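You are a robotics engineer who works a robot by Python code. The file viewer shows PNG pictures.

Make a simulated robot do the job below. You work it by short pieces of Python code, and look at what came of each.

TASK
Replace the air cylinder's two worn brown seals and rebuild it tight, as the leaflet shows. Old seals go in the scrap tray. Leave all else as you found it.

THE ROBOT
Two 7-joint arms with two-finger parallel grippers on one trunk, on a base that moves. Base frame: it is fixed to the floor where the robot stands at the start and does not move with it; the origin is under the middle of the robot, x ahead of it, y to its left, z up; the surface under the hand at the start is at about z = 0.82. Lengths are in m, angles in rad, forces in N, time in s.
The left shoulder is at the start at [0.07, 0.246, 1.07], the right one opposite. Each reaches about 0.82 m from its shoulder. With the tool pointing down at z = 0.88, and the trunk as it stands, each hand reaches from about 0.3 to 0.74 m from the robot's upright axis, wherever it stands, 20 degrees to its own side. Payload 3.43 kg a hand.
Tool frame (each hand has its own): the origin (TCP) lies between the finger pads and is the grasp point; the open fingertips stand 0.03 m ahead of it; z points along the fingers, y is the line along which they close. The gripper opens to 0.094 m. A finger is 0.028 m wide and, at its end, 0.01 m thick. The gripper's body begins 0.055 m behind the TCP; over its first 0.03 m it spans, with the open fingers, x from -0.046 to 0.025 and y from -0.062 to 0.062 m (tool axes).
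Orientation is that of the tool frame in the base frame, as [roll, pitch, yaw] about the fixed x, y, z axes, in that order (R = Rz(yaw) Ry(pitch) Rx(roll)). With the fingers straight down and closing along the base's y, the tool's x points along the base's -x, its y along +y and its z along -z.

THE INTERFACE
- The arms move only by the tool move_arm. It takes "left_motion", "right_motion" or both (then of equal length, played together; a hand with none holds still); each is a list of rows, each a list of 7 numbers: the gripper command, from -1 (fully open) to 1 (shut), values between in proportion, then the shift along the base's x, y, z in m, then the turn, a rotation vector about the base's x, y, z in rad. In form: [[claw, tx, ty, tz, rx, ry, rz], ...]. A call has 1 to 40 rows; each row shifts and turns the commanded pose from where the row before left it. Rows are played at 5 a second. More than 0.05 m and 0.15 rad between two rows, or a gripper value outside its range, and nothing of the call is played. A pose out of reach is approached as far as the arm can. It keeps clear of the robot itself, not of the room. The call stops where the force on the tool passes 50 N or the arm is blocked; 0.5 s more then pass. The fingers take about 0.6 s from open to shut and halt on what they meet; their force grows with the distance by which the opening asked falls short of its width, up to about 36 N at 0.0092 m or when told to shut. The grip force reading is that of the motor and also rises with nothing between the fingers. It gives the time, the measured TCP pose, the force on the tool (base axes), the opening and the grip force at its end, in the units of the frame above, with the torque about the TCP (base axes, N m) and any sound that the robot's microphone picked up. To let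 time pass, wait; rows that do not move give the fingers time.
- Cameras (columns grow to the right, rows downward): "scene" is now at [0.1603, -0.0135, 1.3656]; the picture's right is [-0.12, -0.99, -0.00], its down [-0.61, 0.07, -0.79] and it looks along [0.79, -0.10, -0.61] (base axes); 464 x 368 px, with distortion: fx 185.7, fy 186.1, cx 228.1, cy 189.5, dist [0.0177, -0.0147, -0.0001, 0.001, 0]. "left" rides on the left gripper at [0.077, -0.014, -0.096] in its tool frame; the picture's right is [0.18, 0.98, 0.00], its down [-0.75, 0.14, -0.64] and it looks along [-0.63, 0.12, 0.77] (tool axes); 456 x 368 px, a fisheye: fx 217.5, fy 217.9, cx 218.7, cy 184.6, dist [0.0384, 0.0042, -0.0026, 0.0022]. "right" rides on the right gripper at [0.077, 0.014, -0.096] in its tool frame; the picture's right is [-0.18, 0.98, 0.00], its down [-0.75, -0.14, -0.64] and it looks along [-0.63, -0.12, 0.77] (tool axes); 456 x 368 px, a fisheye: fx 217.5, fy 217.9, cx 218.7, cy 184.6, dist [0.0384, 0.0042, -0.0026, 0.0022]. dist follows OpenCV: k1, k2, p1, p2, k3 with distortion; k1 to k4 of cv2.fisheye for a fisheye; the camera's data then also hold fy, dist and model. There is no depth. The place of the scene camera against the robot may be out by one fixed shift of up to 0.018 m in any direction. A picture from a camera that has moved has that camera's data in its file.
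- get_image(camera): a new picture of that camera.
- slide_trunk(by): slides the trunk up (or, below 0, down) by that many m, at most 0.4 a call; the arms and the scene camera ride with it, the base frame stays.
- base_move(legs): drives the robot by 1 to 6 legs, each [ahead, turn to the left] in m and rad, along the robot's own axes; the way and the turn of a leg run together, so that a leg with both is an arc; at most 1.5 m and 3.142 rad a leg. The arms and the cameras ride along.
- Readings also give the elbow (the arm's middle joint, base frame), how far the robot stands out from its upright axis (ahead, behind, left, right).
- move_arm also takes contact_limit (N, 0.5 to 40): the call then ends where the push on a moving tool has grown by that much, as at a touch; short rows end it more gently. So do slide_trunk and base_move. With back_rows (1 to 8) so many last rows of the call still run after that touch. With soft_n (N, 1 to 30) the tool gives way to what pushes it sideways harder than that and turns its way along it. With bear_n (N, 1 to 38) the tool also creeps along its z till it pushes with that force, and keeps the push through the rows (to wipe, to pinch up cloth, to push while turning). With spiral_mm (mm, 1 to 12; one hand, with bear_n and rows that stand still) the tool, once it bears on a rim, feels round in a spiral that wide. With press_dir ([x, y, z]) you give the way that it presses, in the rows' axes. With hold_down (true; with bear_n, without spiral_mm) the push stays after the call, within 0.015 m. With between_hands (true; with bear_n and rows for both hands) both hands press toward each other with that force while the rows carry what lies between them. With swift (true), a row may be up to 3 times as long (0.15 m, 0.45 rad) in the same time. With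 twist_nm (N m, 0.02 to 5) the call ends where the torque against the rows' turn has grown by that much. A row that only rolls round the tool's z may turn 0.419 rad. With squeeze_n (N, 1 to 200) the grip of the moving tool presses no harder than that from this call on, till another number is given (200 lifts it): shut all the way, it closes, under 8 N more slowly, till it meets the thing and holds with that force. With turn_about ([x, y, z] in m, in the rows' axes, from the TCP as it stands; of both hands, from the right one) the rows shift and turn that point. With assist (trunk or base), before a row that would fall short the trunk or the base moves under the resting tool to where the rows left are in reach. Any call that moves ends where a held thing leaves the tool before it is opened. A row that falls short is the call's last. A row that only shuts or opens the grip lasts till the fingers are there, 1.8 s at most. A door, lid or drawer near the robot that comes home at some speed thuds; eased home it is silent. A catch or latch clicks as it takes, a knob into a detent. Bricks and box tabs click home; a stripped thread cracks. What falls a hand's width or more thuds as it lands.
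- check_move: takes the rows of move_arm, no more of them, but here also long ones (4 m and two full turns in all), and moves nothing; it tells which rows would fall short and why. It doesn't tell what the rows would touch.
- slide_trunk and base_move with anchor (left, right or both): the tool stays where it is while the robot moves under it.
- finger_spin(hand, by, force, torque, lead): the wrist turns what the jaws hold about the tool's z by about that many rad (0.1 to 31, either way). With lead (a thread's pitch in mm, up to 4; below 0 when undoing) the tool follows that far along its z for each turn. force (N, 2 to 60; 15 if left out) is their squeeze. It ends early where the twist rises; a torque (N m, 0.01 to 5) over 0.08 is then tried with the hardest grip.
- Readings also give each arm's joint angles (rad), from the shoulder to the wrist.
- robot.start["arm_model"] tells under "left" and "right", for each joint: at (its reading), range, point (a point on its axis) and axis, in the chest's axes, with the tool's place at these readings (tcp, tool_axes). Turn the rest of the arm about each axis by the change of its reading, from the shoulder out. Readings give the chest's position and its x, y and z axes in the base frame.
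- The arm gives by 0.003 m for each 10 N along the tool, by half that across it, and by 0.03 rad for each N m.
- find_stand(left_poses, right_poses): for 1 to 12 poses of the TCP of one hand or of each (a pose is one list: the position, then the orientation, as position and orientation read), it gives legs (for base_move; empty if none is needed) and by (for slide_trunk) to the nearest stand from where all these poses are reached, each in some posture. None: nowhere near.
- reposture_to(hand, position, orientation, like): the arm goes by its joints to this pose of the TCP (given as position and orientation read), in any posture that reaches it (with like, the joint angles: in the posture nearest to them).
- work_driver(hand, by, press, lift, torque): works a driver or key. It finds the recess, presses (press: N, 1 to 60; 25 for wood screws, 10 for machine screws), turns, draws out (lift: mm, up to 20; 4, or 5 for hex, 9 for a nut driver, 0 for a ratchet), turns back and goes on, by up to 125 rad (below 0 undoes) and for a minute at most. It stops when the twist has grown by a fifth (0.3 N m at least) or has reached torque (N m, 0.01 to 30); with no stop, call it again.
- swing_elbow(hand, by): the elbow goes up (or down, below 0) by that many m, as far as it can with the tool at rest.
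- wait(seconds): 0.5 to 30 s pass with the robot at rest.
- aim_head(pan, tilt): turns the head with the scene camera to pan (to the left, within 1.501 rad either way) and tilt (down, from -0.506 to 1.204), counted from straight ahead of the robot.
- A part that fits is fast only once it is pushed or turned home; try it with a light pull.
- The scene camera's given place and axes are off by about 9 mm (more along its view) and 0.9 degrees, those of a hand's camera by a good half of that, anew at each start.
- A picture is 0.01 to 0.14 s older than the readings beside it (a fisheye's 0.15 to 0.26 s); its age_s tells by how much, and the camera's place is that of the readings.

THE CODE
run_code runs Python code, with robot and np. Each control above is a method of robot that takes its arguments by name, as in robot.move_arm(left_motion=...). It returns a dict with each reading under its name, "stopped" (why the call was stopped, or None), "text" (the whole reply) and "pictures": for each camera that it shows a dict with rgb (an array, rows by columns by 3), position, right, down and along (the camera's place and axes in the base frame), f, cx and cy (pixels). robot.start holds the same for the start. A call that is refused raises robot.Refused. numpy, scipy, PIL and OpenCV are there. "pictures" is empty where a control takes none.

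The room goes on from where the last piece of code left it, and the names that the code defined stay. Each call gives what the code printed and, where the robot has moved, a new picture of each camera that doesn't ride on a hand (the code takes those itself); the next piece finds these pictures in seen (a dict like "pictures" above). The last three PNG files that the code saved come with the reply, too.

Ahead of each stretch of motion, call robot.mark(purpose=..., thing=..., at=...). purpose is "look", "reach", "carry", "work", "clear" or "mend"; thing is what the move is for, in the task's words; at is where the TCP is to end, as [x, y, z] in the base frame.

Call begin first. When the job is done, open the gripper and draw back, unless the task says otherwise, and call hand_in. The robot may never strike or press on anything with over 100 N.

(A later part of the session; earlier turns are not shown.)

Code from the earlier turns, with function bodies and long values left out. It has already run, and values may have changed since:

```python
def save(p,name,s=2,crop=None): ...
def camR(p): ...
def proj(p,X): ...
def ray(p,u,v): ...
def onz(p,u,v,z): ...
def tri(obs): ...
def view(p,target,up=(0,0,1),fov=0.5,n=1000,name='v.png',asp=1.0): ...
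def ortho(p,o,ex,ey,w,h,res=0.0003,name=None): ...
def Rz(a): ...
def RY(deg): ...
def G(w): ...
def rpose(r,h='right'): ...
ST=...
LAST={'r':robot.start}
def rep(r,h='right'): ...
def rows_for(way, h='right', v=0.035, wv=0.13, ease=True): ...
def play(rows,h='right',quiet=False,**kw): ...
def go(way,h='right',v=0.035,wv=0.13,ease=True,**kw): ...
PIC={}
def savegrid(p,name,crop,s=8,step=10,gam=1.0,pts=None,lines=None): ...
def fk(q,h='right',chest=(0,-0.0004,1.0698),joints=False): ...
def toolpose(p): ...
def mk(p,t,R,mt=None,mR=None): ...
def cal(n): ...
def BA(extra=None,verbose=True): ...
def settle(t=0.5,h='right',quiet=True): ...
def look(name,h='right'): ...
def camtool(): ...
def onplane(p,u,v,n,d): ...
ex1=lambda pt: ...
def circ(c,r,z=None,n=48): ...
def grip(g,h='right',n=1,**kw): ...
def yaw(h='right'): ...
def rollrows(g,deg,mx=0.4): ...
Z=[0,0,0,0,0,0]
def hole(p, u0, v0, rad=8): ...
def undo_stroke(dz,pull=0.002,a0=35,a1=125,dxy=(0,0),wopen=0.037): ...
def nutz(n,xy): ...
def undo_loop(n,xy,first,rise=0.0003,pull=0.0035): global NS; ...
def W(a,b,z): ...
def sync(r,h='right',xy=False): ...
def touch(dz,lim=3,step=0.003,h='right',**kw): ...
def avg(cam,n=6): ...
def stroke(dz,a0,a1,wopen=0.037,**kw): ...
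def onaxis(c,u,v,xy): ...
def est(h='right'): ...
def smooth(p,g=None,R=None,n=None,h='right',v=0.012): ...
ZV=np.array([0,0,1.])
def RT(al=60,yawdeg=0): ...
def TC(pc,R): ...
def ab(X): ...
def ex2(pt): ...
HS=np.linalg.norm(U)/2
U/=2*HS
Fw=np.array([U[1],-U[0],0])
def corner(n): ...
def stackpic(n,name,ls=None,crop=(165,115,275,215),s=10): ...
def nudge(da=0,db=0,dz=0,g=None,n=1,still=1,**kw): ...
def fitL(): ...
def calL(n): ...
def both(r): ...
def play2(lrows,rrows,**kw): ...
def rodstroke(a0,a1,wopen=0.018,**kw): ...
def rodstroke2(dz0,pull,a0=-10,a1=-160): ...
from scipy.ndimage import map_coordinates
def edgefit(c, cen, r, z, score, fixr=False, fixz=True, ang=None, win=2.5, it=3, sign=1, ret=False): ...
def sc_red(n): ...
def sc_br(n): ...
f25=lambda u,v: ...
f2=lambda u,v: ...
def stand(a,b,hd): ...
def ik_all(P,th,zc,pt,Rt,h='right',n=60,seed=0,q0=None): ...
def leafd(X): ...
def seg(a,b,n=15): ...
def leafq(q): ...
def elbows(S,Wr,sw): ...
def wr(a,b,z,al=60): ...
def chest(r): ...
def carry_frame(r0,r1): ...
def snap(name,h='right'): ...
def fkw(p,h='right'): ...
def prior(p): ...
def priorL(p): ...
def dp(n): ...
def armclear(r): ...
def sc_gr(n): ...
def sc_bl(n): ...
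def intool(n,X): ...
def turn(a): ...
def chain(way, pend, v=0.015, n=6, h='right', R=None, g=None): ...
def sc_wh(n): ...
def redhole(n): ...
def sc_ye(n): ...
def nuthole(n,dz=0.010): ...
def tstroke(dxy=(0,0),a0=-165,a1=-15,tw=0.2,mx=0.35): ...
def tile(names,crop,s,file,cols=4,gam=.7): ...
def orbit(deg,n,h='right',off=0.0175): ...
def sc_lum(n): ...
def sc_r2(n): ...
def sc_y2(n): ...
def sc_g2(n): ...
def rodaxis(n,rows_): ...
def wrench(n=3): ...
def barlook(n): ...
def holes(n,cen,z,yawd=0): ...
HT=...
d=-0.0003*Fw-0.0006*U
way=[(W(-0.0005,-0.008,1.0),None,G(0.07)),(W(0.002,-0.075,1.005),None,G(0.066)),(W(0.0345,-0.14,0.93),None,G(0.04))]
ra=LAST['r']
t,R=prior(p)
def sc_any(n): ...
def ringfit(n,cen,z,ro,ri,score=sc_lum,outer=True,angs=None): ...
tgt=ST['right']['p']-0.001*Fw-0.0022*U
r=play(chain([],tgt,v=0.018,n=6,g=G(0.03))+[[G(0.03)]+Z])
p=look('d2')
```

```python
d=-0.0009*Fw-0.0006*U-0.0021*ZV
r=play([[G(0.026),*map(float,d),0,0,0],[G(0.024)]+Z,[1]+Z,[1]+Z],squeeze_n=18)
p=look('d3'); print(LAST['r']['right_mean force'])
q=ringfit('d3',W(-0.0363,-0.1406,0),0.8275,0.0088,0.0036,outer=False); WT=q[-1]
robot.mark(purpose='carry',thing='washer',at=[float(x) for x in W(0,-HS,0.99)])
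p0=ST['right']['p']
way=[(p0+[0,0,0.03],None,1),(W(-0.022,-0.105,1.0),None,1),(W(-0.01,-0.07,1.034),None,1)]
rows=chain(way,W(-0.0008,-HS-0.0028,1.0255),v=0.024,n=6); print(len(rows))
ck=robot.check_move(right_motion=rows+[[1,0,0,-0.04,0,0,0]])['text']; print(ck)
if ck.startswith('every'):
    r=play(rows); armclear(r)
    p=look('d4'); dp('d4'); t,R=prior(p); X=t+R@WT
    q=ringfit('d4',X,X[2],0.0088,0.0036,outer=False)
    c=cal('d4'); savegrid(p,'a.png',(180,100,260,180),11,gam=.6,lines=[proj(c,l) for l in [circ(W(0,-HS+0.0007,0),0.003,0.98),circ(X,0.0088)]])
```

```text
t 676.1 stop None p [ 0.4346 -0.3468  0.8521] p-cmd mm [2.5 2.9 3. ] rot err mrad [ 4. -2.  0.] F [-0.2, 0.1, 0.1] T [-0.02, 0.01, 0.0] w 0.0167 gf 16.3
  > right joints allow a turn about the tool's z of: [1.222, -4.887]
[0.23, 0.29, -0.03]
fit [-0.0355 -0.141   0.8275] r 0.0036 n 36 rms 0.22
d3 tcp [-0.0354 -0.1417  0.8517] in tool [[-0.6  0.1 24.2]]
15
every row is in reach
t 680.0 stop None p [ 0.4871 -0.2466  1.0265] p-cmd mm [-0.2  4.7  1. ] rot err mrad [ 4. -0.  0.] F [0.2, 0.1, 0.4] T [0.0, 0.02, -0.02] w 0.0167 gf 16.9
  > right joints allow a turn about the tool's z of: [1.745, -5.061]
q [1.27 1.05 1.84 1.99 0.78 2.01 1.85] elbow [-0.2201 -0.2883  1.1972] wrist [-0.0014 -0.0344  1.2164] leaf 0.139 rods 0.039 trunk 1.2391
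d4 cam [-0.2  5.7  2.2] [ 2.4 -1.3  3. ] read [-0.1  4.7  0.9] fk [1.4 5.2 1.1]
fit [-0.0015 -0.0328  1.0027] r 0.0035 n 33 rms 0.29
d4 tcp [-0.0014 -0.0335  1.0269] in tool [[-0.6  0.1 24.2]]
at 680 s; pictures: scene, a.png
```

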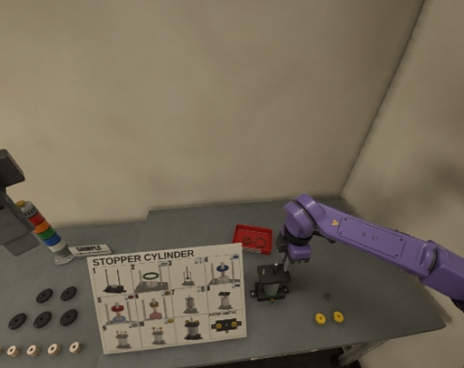

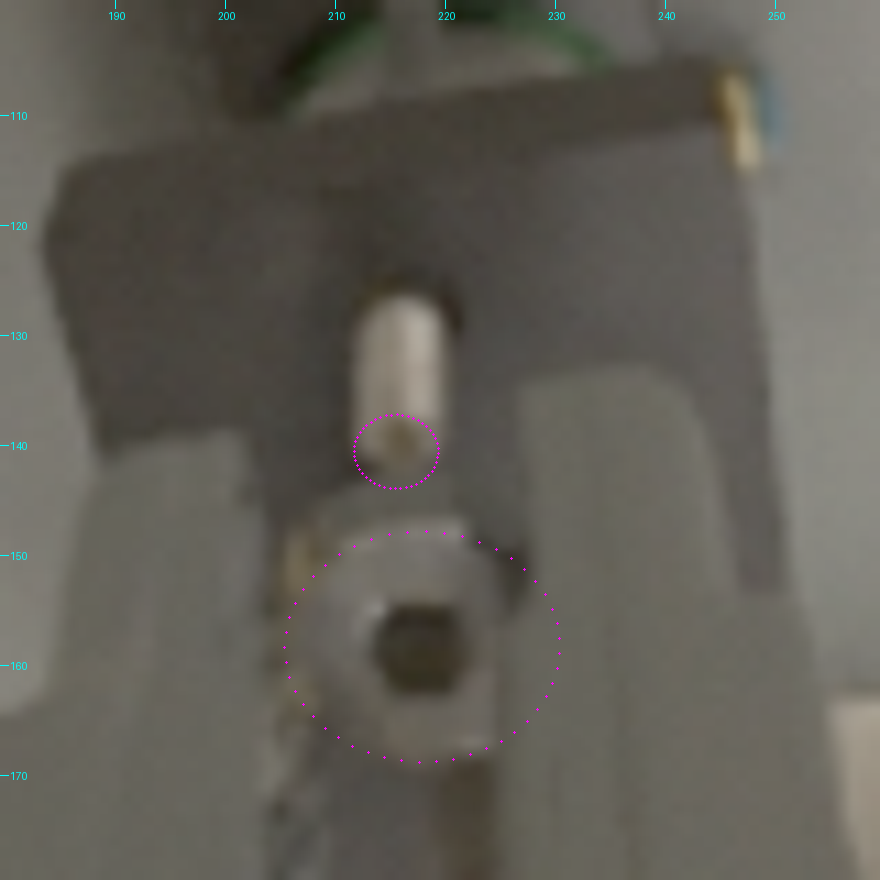

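```python
def regpose(n,ref,patch,z):
    # where the patch of picture ref (lying about level z) shows in picture n; returns the apparent shift of the world (a,b)
    import cv2
    c0,c1=cal(ref),cal(n); u0,v0,u1,v1=patch
    uu,vv=np.meshgrid(np.arange(u0,u1,0.5),np.arange(v0,v1,0.5)); X=np.array([onz(c0,u,v,z) for u,v in zip(uu.ravel(),vv.ravel())])
    A=map_coordinates(sc_lum(ref),[vv.ravel(),uu.ravel()],order=3); A=(A-A.mean())/A.std(); L=sc_lum(n)
    def cost(d):
        q=proj(c1,X+d[0]*Fw+d[1]*U); B=map_coordinates(L,[q[:,1],q[:,0]],order=1); return -np.mean(A*(B-B.mean())/B.std())
    g=np.arange(-0.003,0.00301,0.0005); best=min(((cost((a,b)),a,b) for a in g for b in g))
    g=np.arange(-0.0005,0.00051,0.0001); best=min(((cost((best[1]+a,best[2]+b)),best[1]+a,best[2]+b) for a in g for b in g))
    print('match',np.round(best,4)); return np.array(best[1:])
TR=ab(onz(cal('d4'),215.8,139.7,0.98)); print(TR)
tgt=ST['right']['p']+0.001*Fw-0.0024*U-0.011*ZV
r=play(smooth(tgt,n=4)+[[1]+Z])
p=look('d5'); dp('d5'); t,R=prior(p); X=t+R@WT; print('washer',ab(X))
s=regpose('d5','d4',(207,120,226,132),0.958); print('rod now',TR[:2]+s)
c=cal('d5'); savegrid(p,'a.png',(180,100,260,180),11,gam=.6,lines=[proj(c,l) for l in [circ(W(*(TR[:2]+s),0),0.003,0.98),circ(W(*(TR[:2]+s),0),0.003,0.9575),circ(X,0.0088)]])
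```

```text
[-4.0e-04 -3.6e-02  9.8e-01]
t 681.6 stop None p [ 0.4874 -0.2506  1.0175] p-cmd mm [-0.4  3.3  3. ] rot err mrad [ 4. -2.  0.] F [-0.5, -0.2, -0.6] T [-0.01, -0.01, 0.0] w 0.0167 gf 16.4
  > right joints allow a turn about the tool's z of: [1.745, -5.061]
d5 cam [0.3 4.3 3. ] [ 2.9 -2.4  5.5] read [-0.3  3.4  2.7] fk [1.7 3.6 3.6]
washer [-0.     -0.0366  0.9934]
match [-9.631e-01  3.000e-04 -8.000e-04]
rod now [-0.0001 -0.0368]
at 682 s; pictures: scene, a.png
```

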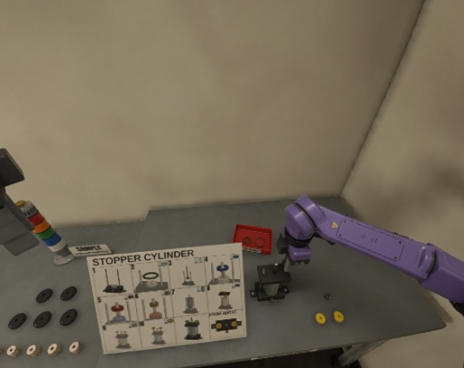

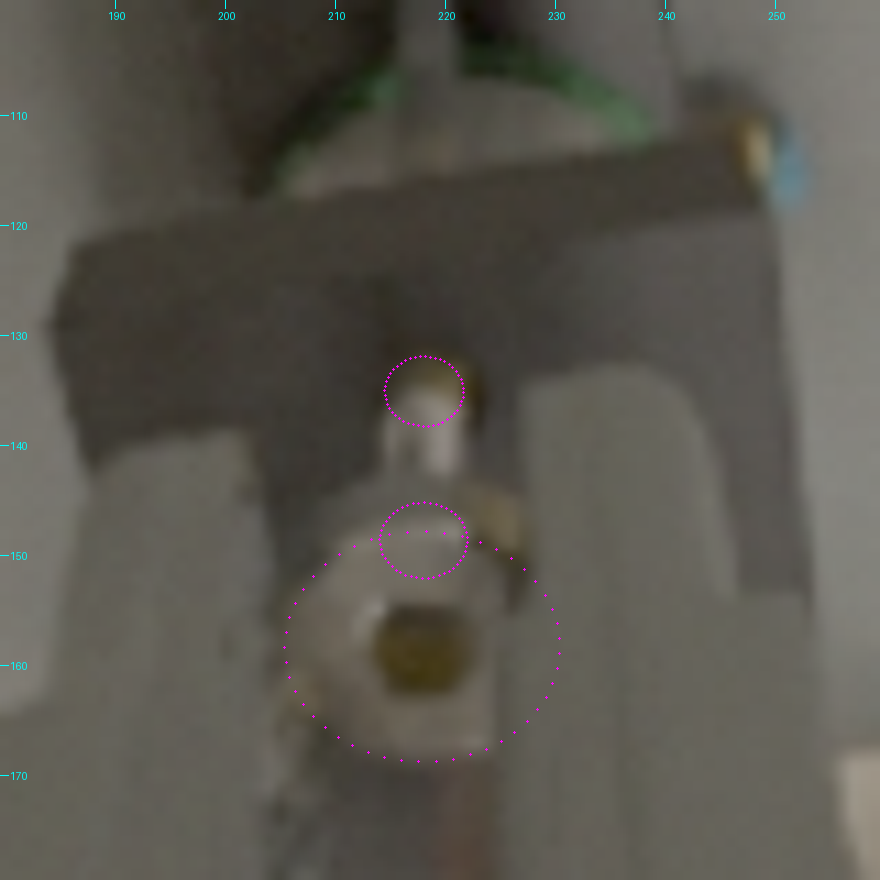

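```python
rows=[[1,0,0,-0.002,0,0,0]]*5+[[1,0,0,-0.004,0,0,0]]*4+[[1,0,0,-0.0015,0,0,0]]*5
r=play(rows,contact_limit=3)
if r['stopped']: sync(r)
p=look('d6'); dp('d6'); t,R=prior(p); X=t+R@WT; print('washer top',ab(X),LAST['r']['right_mean force'])
savegrid(p,'a.png',(180,110,260,190),10,gam=.6)
```

```text
t 685.2 stop stopped in row 13 (right hand): the force on the tool changed by as much as was asked; the commanded pose now lies on the row's line, as far along as the tool got p [ 0.487  -0.2502  0.9894] p-cmd mm [-0.8  3.7  8.4] rot err mrad [ 4. -0.  0.] F [-0.5, -0.4, 0.6] T [0.0, -0.02, -0.05] w 0.0167 gf 16.6
  > right joints allow a turn about the tool's z of: [1.571, -5.061]
  > stopped in row 13 (right hand): the force on the tool changed by as much as was asked; the commanded pose now lies on the row's line, as far along as the tool got
d6 cam [0.6 5.5 0.6] [ 2.3 -0.3  2.7] read [-0.8  3.7  0. ] fk [1.8 3.9 0.7]
washer top [-2.000e-04 -3.600e-02  9.656e-01] [-0.51, -0.23, 0.18]
at 686 s; pictures: scene, a.png
```

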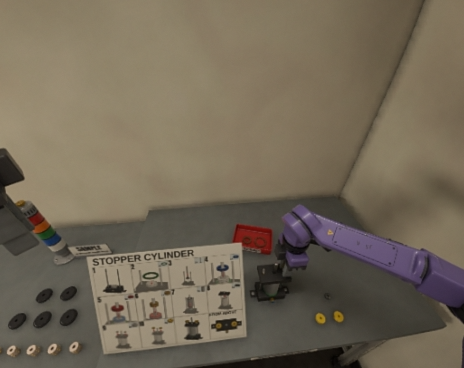

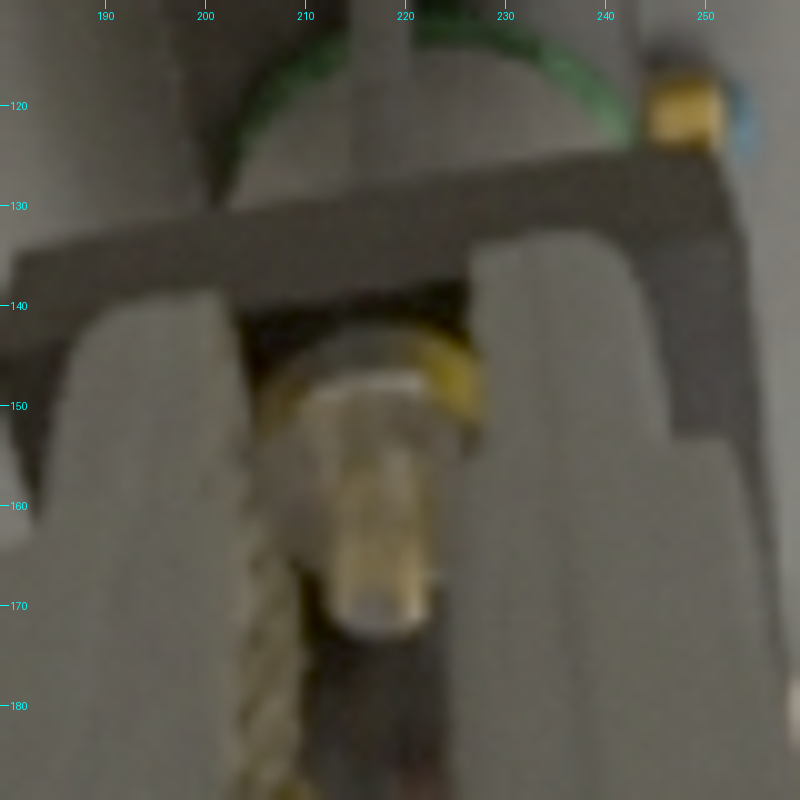

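```python
robot.mark(purpose='clear',thing='washer',at=[float(x) for x in W(0,-0.07,1.01)])
r=play([[G(0.024)]+Z,[G(0.03)]+Z],quiet=True)
robot.mark(purpose='reach',thing='second washer',at=[float(x) for x in W(-0.0354,-0.2004,0.852)])
p0=ST['right']['p']
way=[(p0+0.015*ZV-0.004*U,None,G(0.032)),(W(-0.003,-0.085,1.01),None,G(0.032)),(W(-0.03,-0.185,0.93),None,G(0.032)),(W(-0.0362,-0.2045,0.88),None,G(0.03))]
rows=chain(way,W(-0.0362,-0.2045,0.8555),v=0.024,n=6,g=G(0.03))+[[G(0.03)]+Z]; print(len(rows))
r=play(rows)
p=look('d7'); dp('d7'); print(LAST['r']['right_mean force'])
q=ringfit('d7',W(-0.0354,-0.2004,0),0.8275,0.0088,0.0036)
savegrid(p,'a.png',(180,115,260,195),10,gam=.7)
```

```text
17
t 690.2 stop None p [ 0.4217 -0.4039  0.8544] p-cmd mm [ 0.2  3.7 -1.1] rot err mrad [4. 1. 4.] F [-0.4, 0.3, 0.8] T [0.01, 0.0, 0.0] w 0.0303 gf 0.0
  > right joints allow a turn about the tool's z of: [1.222, -4.712]
d7 cam [ 0.6  4.2 -0.4] [ 3.7 -1.4  4.9] read [ 0.7  3.4 -1.4] fk [1.5 3.  0. ]
[0.31, 0.15, -0.16]
fit [-0.0355 -0.2018  0.8275] r 0.0088 n 36 rms 0.31
fit [-0.0356 -0.2019  0.8275] r 0.0035 n 36 rms 0.2
d7 tcp [-0.0359 -0.2008  0.8549] in tool [[ 1.1 -0.4 27.4]
 [ 1.2 -0.3 27.4]]
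at 691 s; pictures: scene, a.png
```

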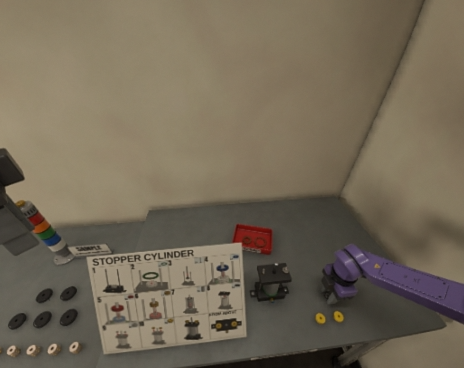

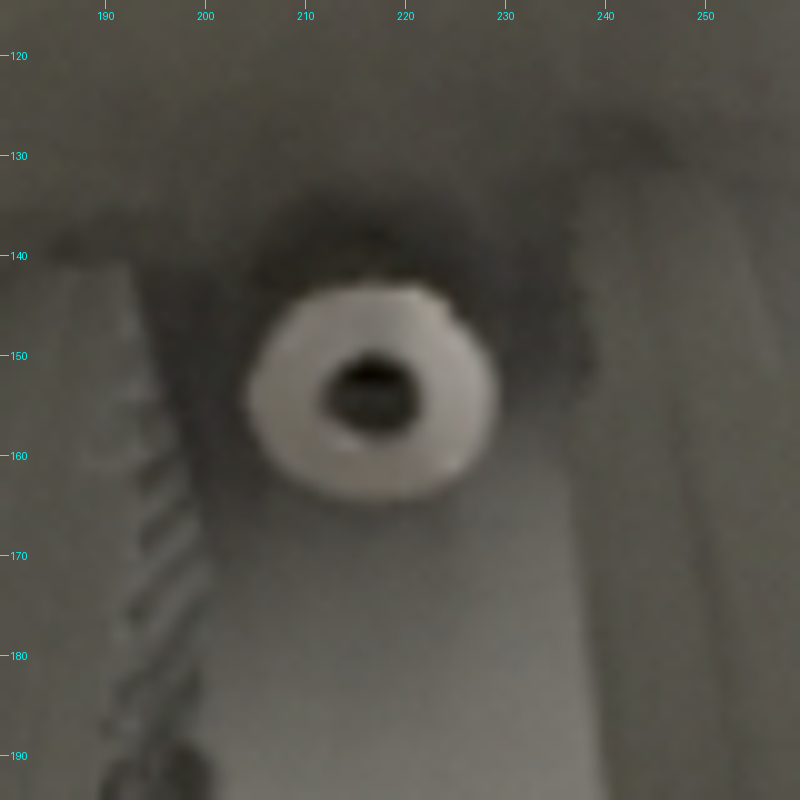

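```python
d=0.0002*Fw-0.0006*U-0.003*ZV
r=play([[G(0.026),*map(float,d),0,0,0],[G(0.024)]+Z,[1]+Z,[1]+Z],squeeze_n=18)
p=look('d8'); print(LAST['r']['right_mean force'])
q=ringfit('d8',W(-0.0356,-0.2016,0),0.8275,0.0088,0.0036,outer=False); WT=q[-1]
robot.mark(purpose='carry',thing='second washer',at=[float(x) for x in W(0,HS,0.99)])
p0=ST['right']['p']
way=[(p0+[0,0,0.03],None,1),(W(-0.022,-0.125,1.01),None,1),(W(-0.008,-0.06,1.062),None,1),(W(-0.001,0.022,1.062),None,1),(W(-0.0002,HS-0.005,1.048),None,1)]
rows=chain(way,W(-0.0002,HS-0.0048,1.028),v=0.026,n=6); print(len(rows))
ck=robot.check_move(right_motion=rows+[[1,0,0,-0.04,0,0,0]])['text']; print(ck)
if ck.startswith('every'):
    r=play(rows); armclear(r)
    p=look('d9'); dp('d9'); t,R=prior(p); X=t+R@WT
    q=ringfit('d9',X,X[2],0.0088,0.0036,outer=False)
    c=cal('d9'); savegrid(p,'a.png',(180,100,260,180),11,gam=.6,lines=[proj(c,l) for l in [circ(W(0,HS,0),0.003,0.98),circ(X,0.0088)]])
```

```text
t 692.2 stop None p [ 0.4215 -0.4054  0.8511] p-cmd mm [-0.   2.8 -1.4] rot err mrad [4. 3. 4.] F [-0.3, 0.2, 0.2] T [0.01, 0.0, -0.02] w 0.0167 gf 16.5
  > right joints allow a turn about the tool's z of: [1.222, -4.712]
[0.25, -0.09, -0.12]
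fit [-0.0366 -0.2011  0.8275] r 0.0034 n 36 rms 0.17
d8 tcp [-0.0363 -0.2016  0.852 ] in tool [[-0.4  0.3 24.5]]
20
every row is in reach
t 697.0 stop None p [ 0.5017 -0.1784  1.027 ] p-cmd mm [ 0.8  4.5 -1. ] rot err mrad [3. 1. 4.] F [-0.9, -1.0, -0.6] T [-0.04, -0.02, -0.02] w 0.0167 gf 16.4
  > right joints allow a turn about the tool's z of: [1.745, -5.236]
q [1.29 0.85 1.83 1.95 0.72 2.06 1.97] elbow [-0.1787 -0.247   1.1858] wrist [-9.0000e-04  3.6000e-02  1.2174e+00] leaf 0.068 rods 0.042 trunk 1.2372
d9 cam [ 1.   4.8 -0.3] [ 4.3 -1.4  4.1] read [ 0.8  4.5 -1. ] fk [ 0.6  6.2 -0.4]
fit [-3.0000e-04  3.7800e-02  1.0029e+00] r 0.0026 n 36 rms 0.64
d9 tcp [-4.0000e-04  3.6300e-02  1.0274e+00] in tool [[-1.3 -0.1 24.5]]
at 697 s; pictures: scene, a.png
```

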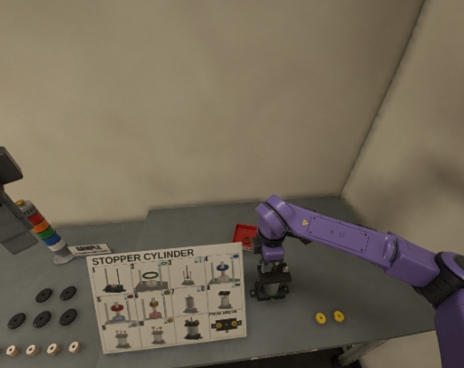

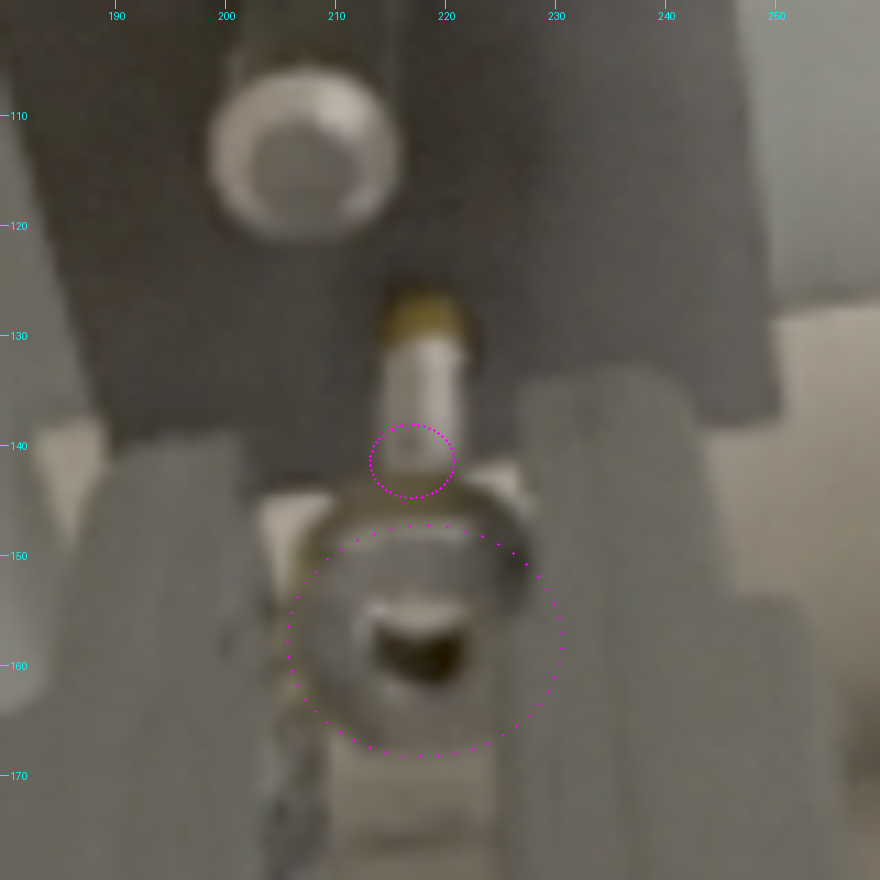

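```python
TL=ab(onz(cal('d9'),217.6,140.1,0.98)); print(TL, ab(X))
tgt=ST['right']['p']+0.0001*Fw-0.0016*U-0.011*ZV
r=play(smooth(tgt,n=4)+[[1]+Z])
p=look('d10'); dp('d10'); t,R=prior(p); X=t+R@WT; print('washer',ab(X))
s=regpose('d10','d9',(211,121,226,134),0.958); print('rod now',TL[:2]+s)
s2=regpose('d10','d9',(196,103,219,124),1.007); print('by piston rod',TL[:2]+s2)
c=cal('d10'); savegrid(p,'a.png',(180,100,260,180),11,gam=.6,lines=[proj(c,l) for l in [circ(W(*(TL[:2]+s),0),0.003,0.98),circ(W(*(TL[:2]+s),0),0.003,0.9575),circ(X,0.0088)]])
```

```text
[-7.00e-04  3.48e-02  9.80e-01] [-7.0000e-04  3.6800e-02  1.0029e+00]
t 698.5 stop None p [ 0.5038 -0.1797  1.0163] p-cmd mm [ 3.1  4.8 -0.7] rot err mrad [5. 3. 4.] F [0.0, -0.7, 0.7] T [-0.01, 0.01, -0.01] w 0.0167 gf 16.3
  > right joints allow a turn about the tool's z of: [1.745, -5.236]
d10 cam [2.3 5.9 0.2] [4.3 0.8 5.1] read [ 3.1  4.9 -0.6] fk [2.2 5.7 0.6]
washer [0.001  0.0359 0.9926]
match [-8.892e-01  1.000e-03  3.000e-04]
rod now [0.0003 0.0351]
match [-9.724e-01  4.000e-04 -1.000e-04]
by piston rod [-0.0003  0.0347]
at 699 s; pictures: scene, a.png
```

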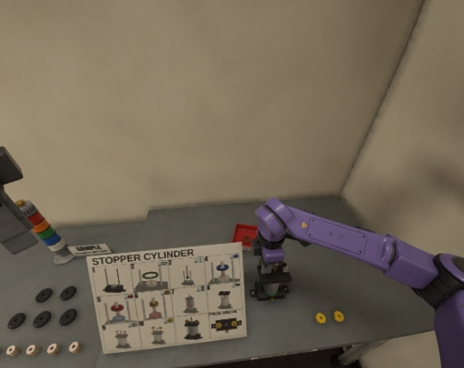

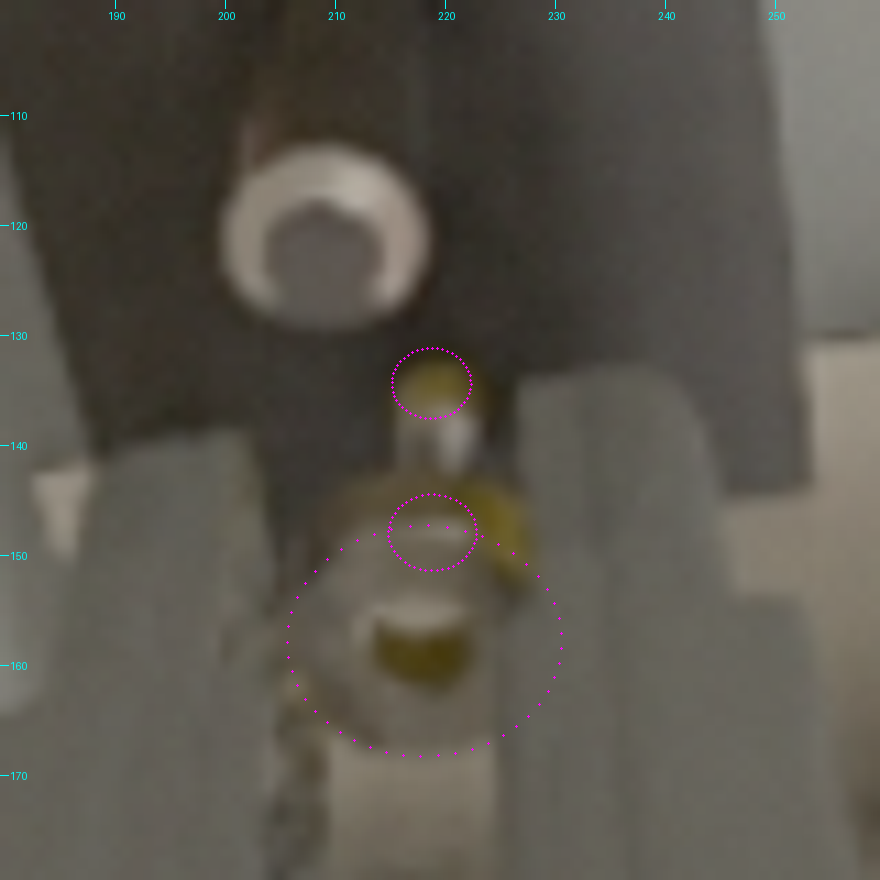

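```python
d=-0.0008*Fw-0.0007*U
rows=[[1,float(d[0]),float(d[1]),-0.001,0,0,0]]+[[1,0,0,-0.002,0,0,0]]*4+[[1,0,0,-0.004,0,0,0]]*4+[[1,0,0,-0.0015,0,0,0]]*5
r=play(rows,contact_limit=3)
if r['stopped']: sync(r)
p=look('d11'); dp('d11'); t,R=prior(p); X=t+R@WT; print('washer top',ab(X),LAST['r']['right_mean force'])
savegrid(p,'a.png',(180,110,260,190),10,gam=.6)
```

```text
t 700.6 stop stopped in row 6 (right hand): the force on the tool changed by as much as was asked; the commanded pose now lies on the row's line, as far along as the tool got p [ 0.502  -0.18    1.0106] p-cmd mm [ 2.2  5.  26.1] rot err mrad [5. 2. 3.] F [1.5, 3.3, -1.3] T [0.1, -0.01, 0.0] w 0.0167 gf 16.5
  > right joints allow a turn about the tool's z of: [1.745, -5.236]
  > stopped in row 6 (right hand): the force on the tool changed by as much as was asked; the commanded pose now lies on the row's line, as far along as the tool got
d11 cam [1.  5.  2.4] [ 4.1 -1.2  3.7] read [1.1 3.1 2.2] fk [1.3 5.7 2.2]
washer top [-0.001   0.0341  0.9884] [0.62, 0.6, 1.24]
at 701 s; pictures: scene, a.png
```

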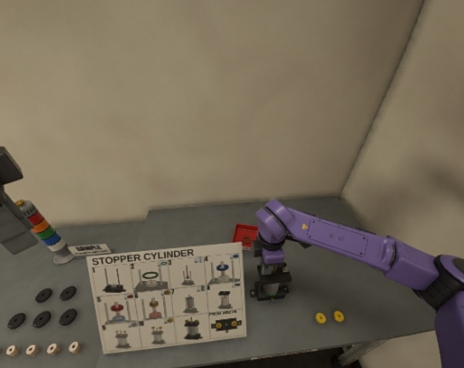

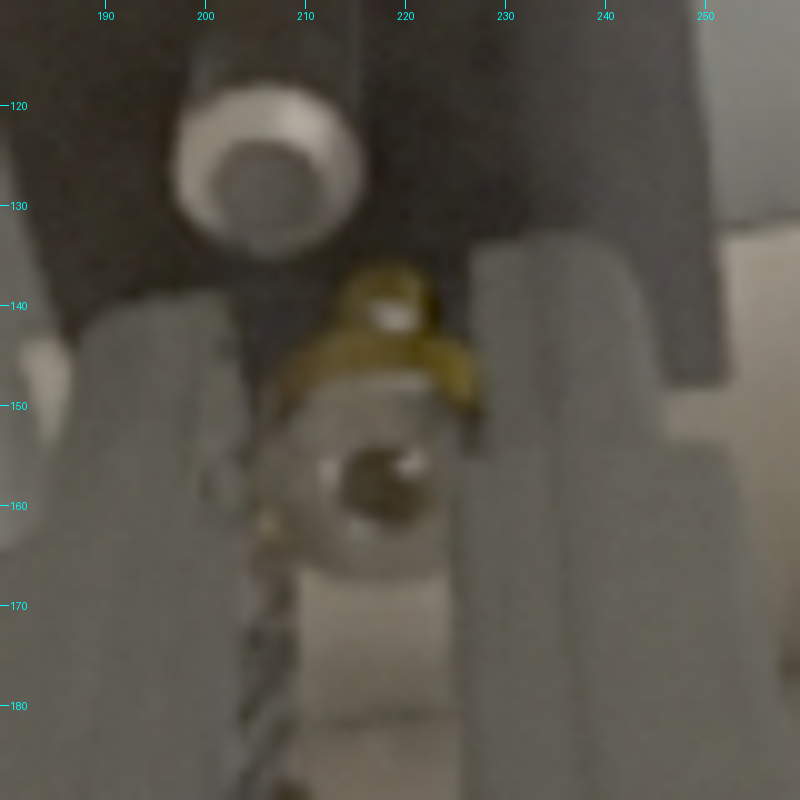

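```python
s=regpose('d11','d9',(196,103,219,124),1.007); print('by piston rod',TL[:2]+s)
d=0.0005*Fw+0.0012*U
rows=[[1,float(d[0]),float(d[1]),0.0,0,0,0],[1]+Z]+[[1,0,0,-0.002,0,0,0]]*3+[[1,0,0,-0.004,0,0,0]]*3+[[1,0,0,-0.0015,0,0,0]]*6
r=play(rows,contact_limit=4)
if r['stopped']: sync(r)
p=look('d12'); dp('d12'); t,R=prior(p); X=t+R@WT; print('washer top',ab(X),LAST['r']['right_mean force'])
savegrid(p,'a.png',(180,110,260,190),10,gam=.6)
```

```text
match [-9.815e-01  1.000e-04 -9.000e-04]
by piston rod [-0.0006  0.0339]
t 704.5 stop stopped in row 14 (right hand): the force on the tool changed by as much as was asked; the commanded pose now lies on the row's line, as far along as the tool got p [ 0.5011 -0.1797  0.9898] p-cmd mm [0.6 4.2 6.2] rot err mrad [3. 2. 4.] F [0.4, 0.1, 0.1] T [-0.01, -0.01, 0.02] w 0.0167 gf 16.9
  > right joints allow a turn about the tool's z of: [1.745, -5.236]
  > stopped in row 14 (right hand): the force on the tool changed by as much as was asked; the commanded pose now lies on the row's line, as far along as the tool got
d12 cam [ 0.8  5.3 -1.4] [2.9 0.8 5.8] read [0.6 4.2 0. ] fk [1.4 5.8 0.2]
washer top [-8.000e-04  3.570e-02  9.649e-01] [-0.2, -0.12, 0.45]
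at 705 s; pictures: scene, a.png
```

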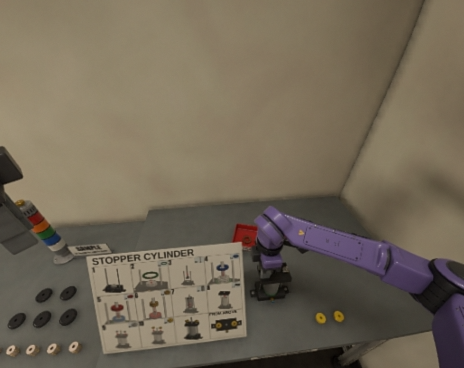

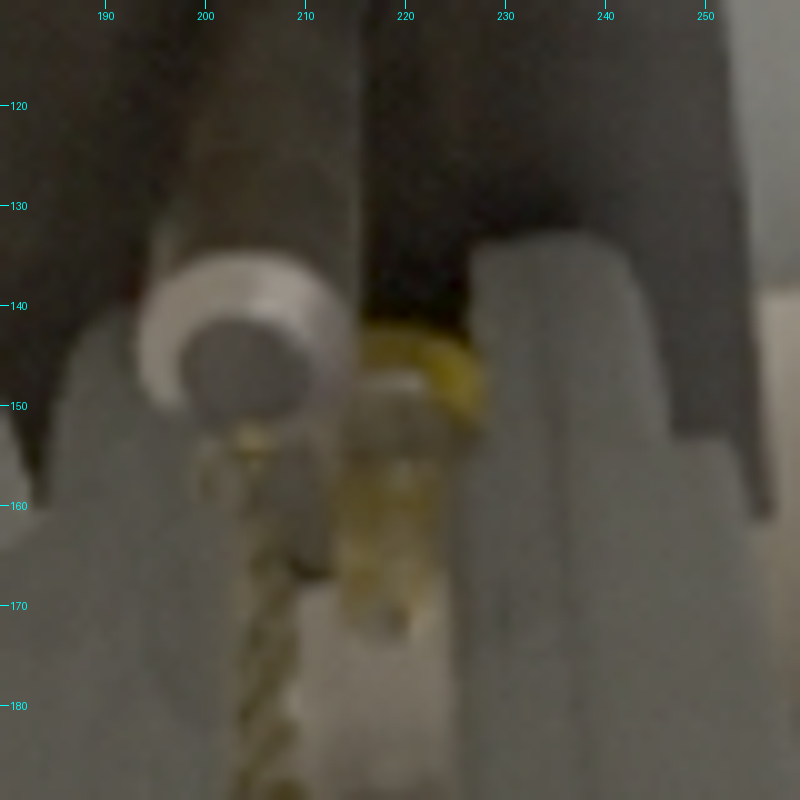

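```python
def sc_y3(n): a=PIC[n]['rgb'].astype(float); return (a[...,0]+a[...,1])/2-a[...,2]
NL=edgefit(cal('d1'),W(-0.10,-0.20,0),0.014,0.835,sc_y3('d1'),ang=list(range(0,360,10)),win=3)
NR=edgefit(cal('d1'),W(-0.10,-0.14,0),0.014,0.835,sc_y3('d1'),ang=list(range(0,360,10)),win=3)
aL,bL,_=ab([NL[0],NL[1],0]); aR,bR,_=ab([NR[0],NR[1],0])
robot.mark(purpose='clear',thing='second washer',at=[float(x) for x in W(0,HS,1.015)])
r=play([[G(0.026)]+Z,[G(0.036)]+Z],quiet=True)
robot.mark(purpose='reach',thing='yellow thumb nut',at=[float(x) for x in W(aL,bL,0.853)])
p0=ST['right']['p']; g4=G(0.042)
way=[(p0+0.025*ZV-0.004*U,None,g4),(W(-0.001,-0.02,1.03),None,g4),(W(-0.004,-0.09,1.02),None,g4),(W(-0.085,-0.185,0.935),None,g4),(W(aL-0.0008,bL-0.003,0.885),None,g4)]
rows=chain(way,W(aL-0.0008,bL-0.003,0.858),v=0.026,n=6,g=G(0.04))+[[G(0.04)]+Z]; print(len(rows))
ck=robot.check_move(right_motion=rows)['text']; print(ck)
if ck.startswith('every'):
    r=play(rows); armclear(r)
    p=look('e1'); dp('e1'); print(LAST['r']['right_mean force'])
    q=ringfit('e1',W(aL,bL,0),0.835,0.014,0.0034,score=sc_y3,angs=list(range(-80,85,5)))
    savegrid(p,'a.png',(180,115,260,195),10,gam=.7)
```

```text
fit [-0.0995 -0.1999  0.835 ] r 0.0139 n 36 rms 0.16
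fit [-0.0986 -0.1409  0.835 ] r 0.0139 n 36 rms 0.35
20
every row is in reach
t 710.0 stop None p [ 0.3592 -0.3898  0.8589] p-cmd mm [0.4 4.2 0.9] rot err mrad [5. 4. 4.] F [0.7, -0.3, -0.8] T [0.02, 0.01, -0.01] w 0.04 gf 0.1
  > right joints allow a turn about the tool's z of: [1.047, -4.712]
q [0.99 1.54 1.57 2.06 0.92 1.26 1.83] elbow [-0.3524 -0.3431  1.2169] wrist [-0.1003 -0.1983  1.0489] leaf 0.303 rods 0.191 trunk 1.2372
e1 cam [1.6 5.1 0.5] [5.  2.4 5.6] read [0.4 4.4 1. ] fk [1.7 6.5 1.9]
[0.12, 0.09, 0.25]
fit [-0.1015 -0.2     0.835 ] r 0.0138 n 33 rms 0.14
fit [-0.1016 -0.1995  0.835 ] r 0.003 n 36 rms 0.34
e1 tcp [-0.1001 -0.1974  0.8591] in tool [[ 2.7  1.3 24.1]
 [ 2.2  1.5 24.1]]
at 711 s; pictures: scene, a.png
```

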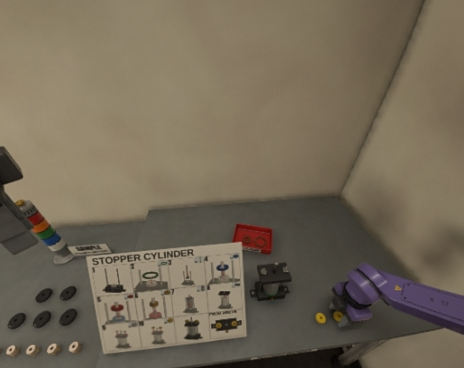

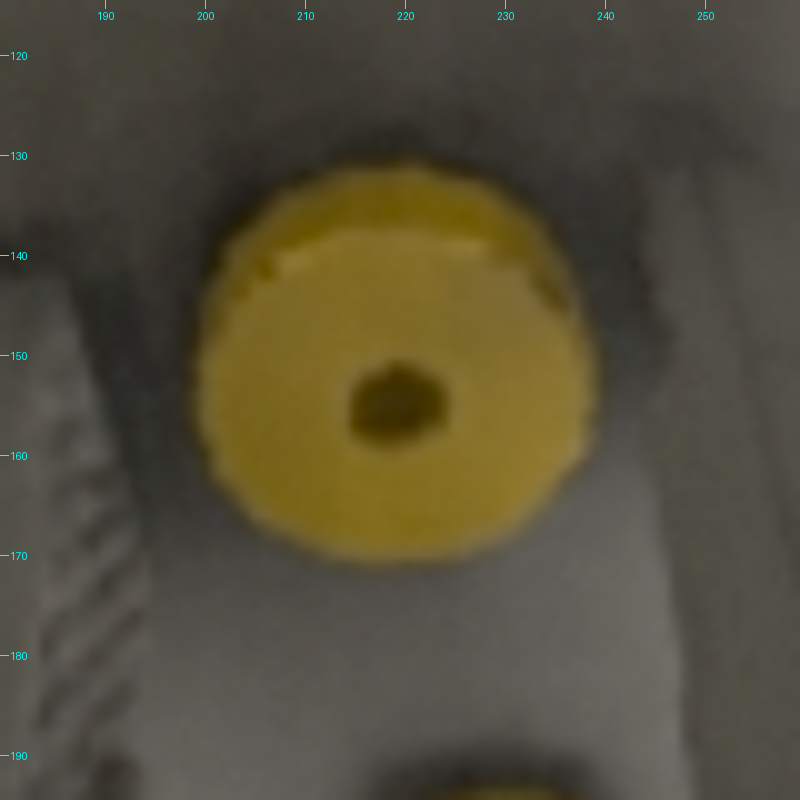

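```python
tgt=ST['right']['p']-0.0011*Fw-0.0019*U-0.0057*ZV
r=play(smooth(tgt,g=G(0.035),n=3)+[[1]+Z]*2,squeeze_n=200)
p=look('e2'); print(LAST['r']['right_mean force'])
q=ringfit('e2',W(-0.1015,-0.1997,0),0.835,0.014,0.0034,score=sc_y3,angs=list(range(-55,60,5))); NT=q.mean(0)
robot.mark(purpose='carry',thing='yellow thumb nut',at=[float(x) for x in W(0,HS,1.0025)])
p0=ST['right']['p']
way=[(p0+[0,0,0.03],None,1),(W(-0.05,-0.125,1.01),None,1),(W(-0.012,-0.06,1.064),None,1),(W(-0.001,0.024,1.064),None,1),(W(-0.0008,HS-0.0045,1.05),None,1)]
rows=chain(way,W(-0.0008,HS-0.0047+NT[0],1.0195),v=0.026,n=7); print(len(rows))
ck=robot.check_move(right_motion=rows+[[1,0,0,-0.02,0,0,0]]+rollrows(1,-44)+rollrows(1,90))['text']; print(ck)
if ck.startswith('every'):
    r=play(rows); armclear(r)
    p=look('e3'); dp('e3'); t,R=prior(p); X=t+R@NT
    q=ringfit('e3',X,X[2],0.014,0.0034,score=sc_y3,angs=list(range(-55,60,5)))
    s=regpose('e3','d12',(192,133,214,147),1.007); s=regpose('e3','d10',(198,110,221,131),1.007)
    c=cal('e3'); savegrid(p,'a.png',(180,100,260,180),11,gam=.6,lines=[proj(c,l) for l in [circ(W(-0.0008,0.0357,0),0.003,0.98),circ(W(-0.0008,0.0357,0),0.0088,0.965),circ(X,0.014)]])
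```

```text
t 712.2 stop None p [ 0.3596 -0.3904  0.8514] p-cmd mm [ 2.3  5.3 -0.9] rot err mrad [5. 4. 4.] F [-0.6, -0.5, -0.1] T [0.01, -0.04, 0.01] w 0.0264 gf 35.9
  > right joints allow a turn about the tool's z of: [1.047, -4.712]
[-0.16, -0.24, 0.1]
fit [-0.1009 -0.1976  0.835 ] r 0.0129 n 23 rms 0.35
fit [-0.1013 -0.1983  0.835 ] r 0.003 n 36 rms 0.37
e2 tcp [-0.101  -0.1989  0.8527] in tool [[-1.1 -0.2 17.7]
 [-0.4  0.2 17.7]]
21
every row is in reach
t 717.2 stop None p [ 0.5014 -0.1791  1.019 ] p-cmd mm [ 1.2  4.3 -0.5] rot err mrad [5. 4. 4.] F [-0.8, -0.1, 0.1] T [-0.04, -0.01, 0.0] w 0.0264 gf 36.3
  > right joints allow a turn about the tool's z of: [1.745, -5.236]
q [1.25 0.85 1.84 1.94 0.7  2.05 1.96] elbow [-0.1807 -0.2485  1.1801] wrist [-3.0000e-04  3.3200e-02  1.2087e+00] leaf 0.071 rods 0.036 trunk 1.2388
e3 cam [1.3 5.6 0.8] [5.7 0.6 4.1] read [ 1.2  4.3 -0.4] fk [ 1.3  4.2 -0.6]
fit [-5.0000e-04  3.6300e-02  1.0017e+00] r 0.013 n 23 rms 0.32
fit [2.0000e-04 3.6700e-02 1.0017e+00] r 0.0025 n 35 rms 0.74
e3 tcp [-4.0000e-04  3.5300e-02  1.0194e+00] in tool [[-0.9 -0.  17.7]
 [-1.3 -0.7 17.7]]
match [-9.693e-01  5.000e-04  2.000e-04]
match [-9.081e-01  0.000e+00 -7.000e-04]
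at 718 s; pictures: scene, a.png
```

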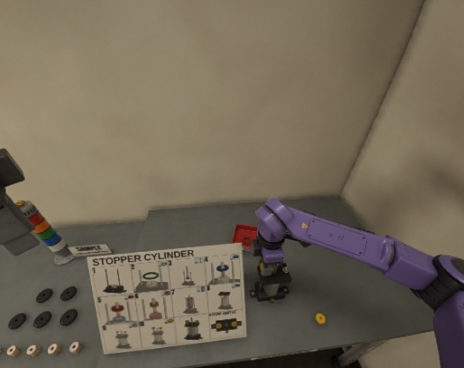

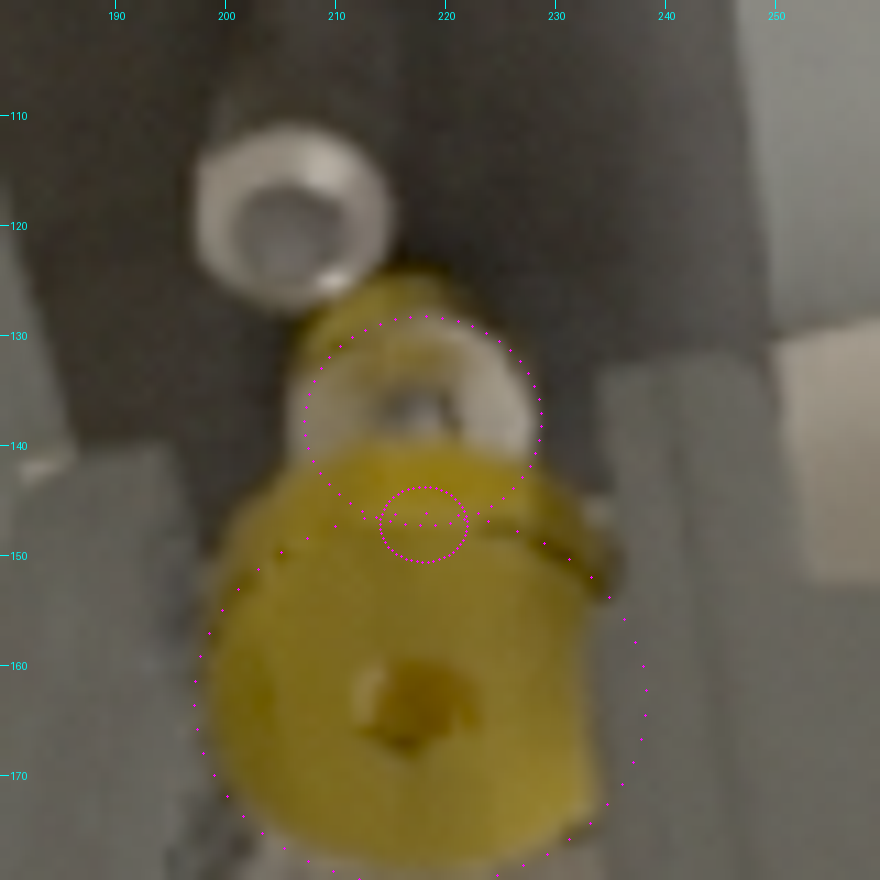

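```python
NT=np.array([-0.0005,0.0001,0.0177])
d=0.0002*Fw
rows=[[1,float(d[0]),float(d[1]),-0.002,0,0,0]]+[[1,0,0,-0.002,0,0,0]]*10
r=play(rows,contact_limit=4)
if r['stopped']: sync(r)
p=look('e4'); dp('e4'); t,R=prior(p); X=t+R@NT; print('nut top',ab(X),LAST['r']['right_mean force'])
savegrid(p,'a.png',(180,110,260,190),10,gam=.6)
```

```text
t 719.6 stop stopped in row 7 (right hand): the force on the tool changed by as much as was asked; the commanded pose now lies on the row's line, as far along as the tool got p [ 0.5006 -0.1795  1.0109] p-cmd mm [ 0.2  4.  13.4] rot err mrad [5. 4. 4.] F [0.6, 1.1, 0.5] T [-0.01, -0.04, -0.02] w 0.0264 gf 36.5
  > right joints allow a turn about the tool's z of: [1.745, -5.236]
  > stopped in row 7 (right hand): the force on the tool changed by as much as was asked; the commanded pose now lies on the row's line, as far along as the tool got
e4 cam [1.8 4.8 1.5] [5.8 1.3 5.2] read [0.4 3.9 0.1] fk [ 1.2  4.4 -0.5]
nut top [-5.000e-04  3.550e-02  9.936e-01] [-0.21, 0.28, 0.07]
at 720 s; pictures: scene, a.png
```

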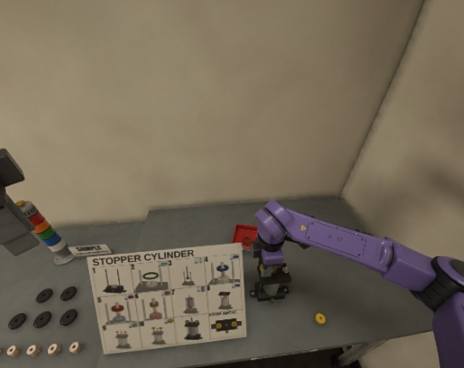

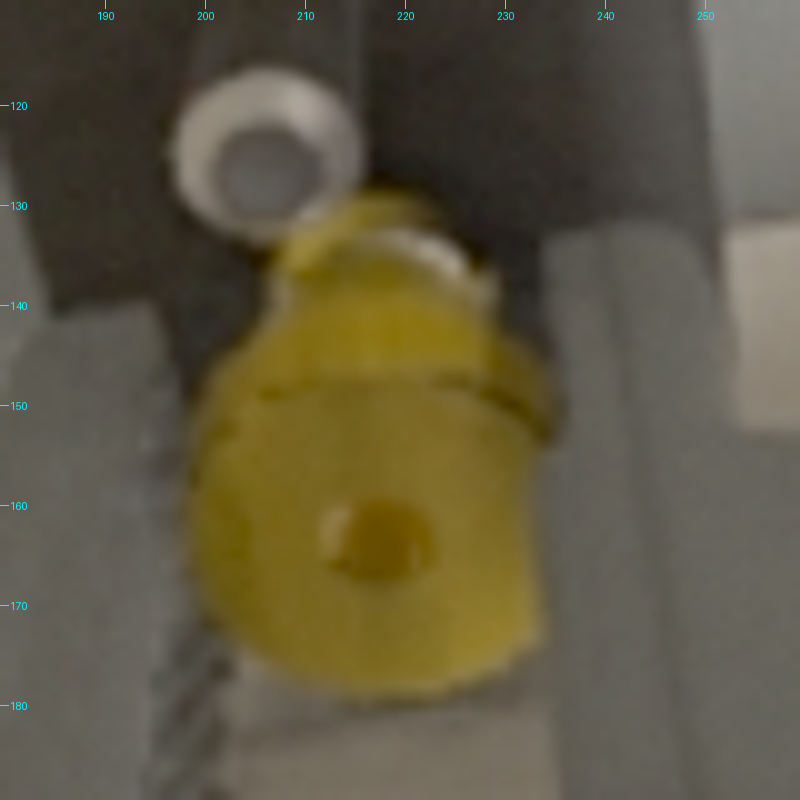

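```python
d=0.0002*Fw+0.0006*U
r=play([[1,float(d[0]),float(d[1]),0.0,0,0,0]]+[[1,0,0,-0.001,0,0,0]]*2+[[1]+Z]*3); print(r['right_mean force'])
if r['right_mean force'][2]<1.5:
    r=play([[1,0,0,-0.002,0,0,0]]*6,contact_limit=4)
    if r['stopped']: sync(r)
p=look('e5'); dp('e5'); t,R=prior(p); X=t+R@NT; print('nut top',ab(X),LAST['r']['right_mean force'],LAST['r']['right_wrist_torque'])
savegrid(p,'a.png',(180,110,260,190),10,gam=.6)
```

```text
t 721.4 stop None p [ 0.5009 -0.1794  1.0099] p-cmd mm [0.2 3.5 1. ] rot err mrad [5. 4. 4.] F [0.3, 0.2, 0.0] T [-0.02, -0.01, 0.0] w 0.0264 gf 36.3
  > right joints allow a turn about the tool's z of: [1.745, -5.236]
[-0.13, 0.2, -0.31]
t 723.2 stop stopped in row 6 (right hand): the force on the tool changed by as much as was asked; the commanded pose now lies on the row's line, as far along as the tool got p [ 0.5016 -0.178   1.0016] p-cmd mm [0.9 4.9 4.7] rot err mrad [5. 4. 4.] F [0.1, 0.1, 0.3] T [-0.03, 0.01, -0.01] w 0.0263 gf 36.0
  > right joints allow a turn about the tool's z of: [1.745, -5.236]
  > stopped in row 6 (right hand): the force on the tool changed by as much as was asked; the commanded pose now lies on the row's line, as far along as the tool got
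e5 cam [1.2 5.5 0. ] [5.  1.6 4.7] read [0.9 4.9 0. ] fk [ 0.7  5.  -0.6]
nut top [-6.000e-04  3.680e-02  9.837e-01] [-0.29, -0.06, 0.55] [-0.04, 0.0, 0.03]
at 724 s; pictures: scene, a.png
```

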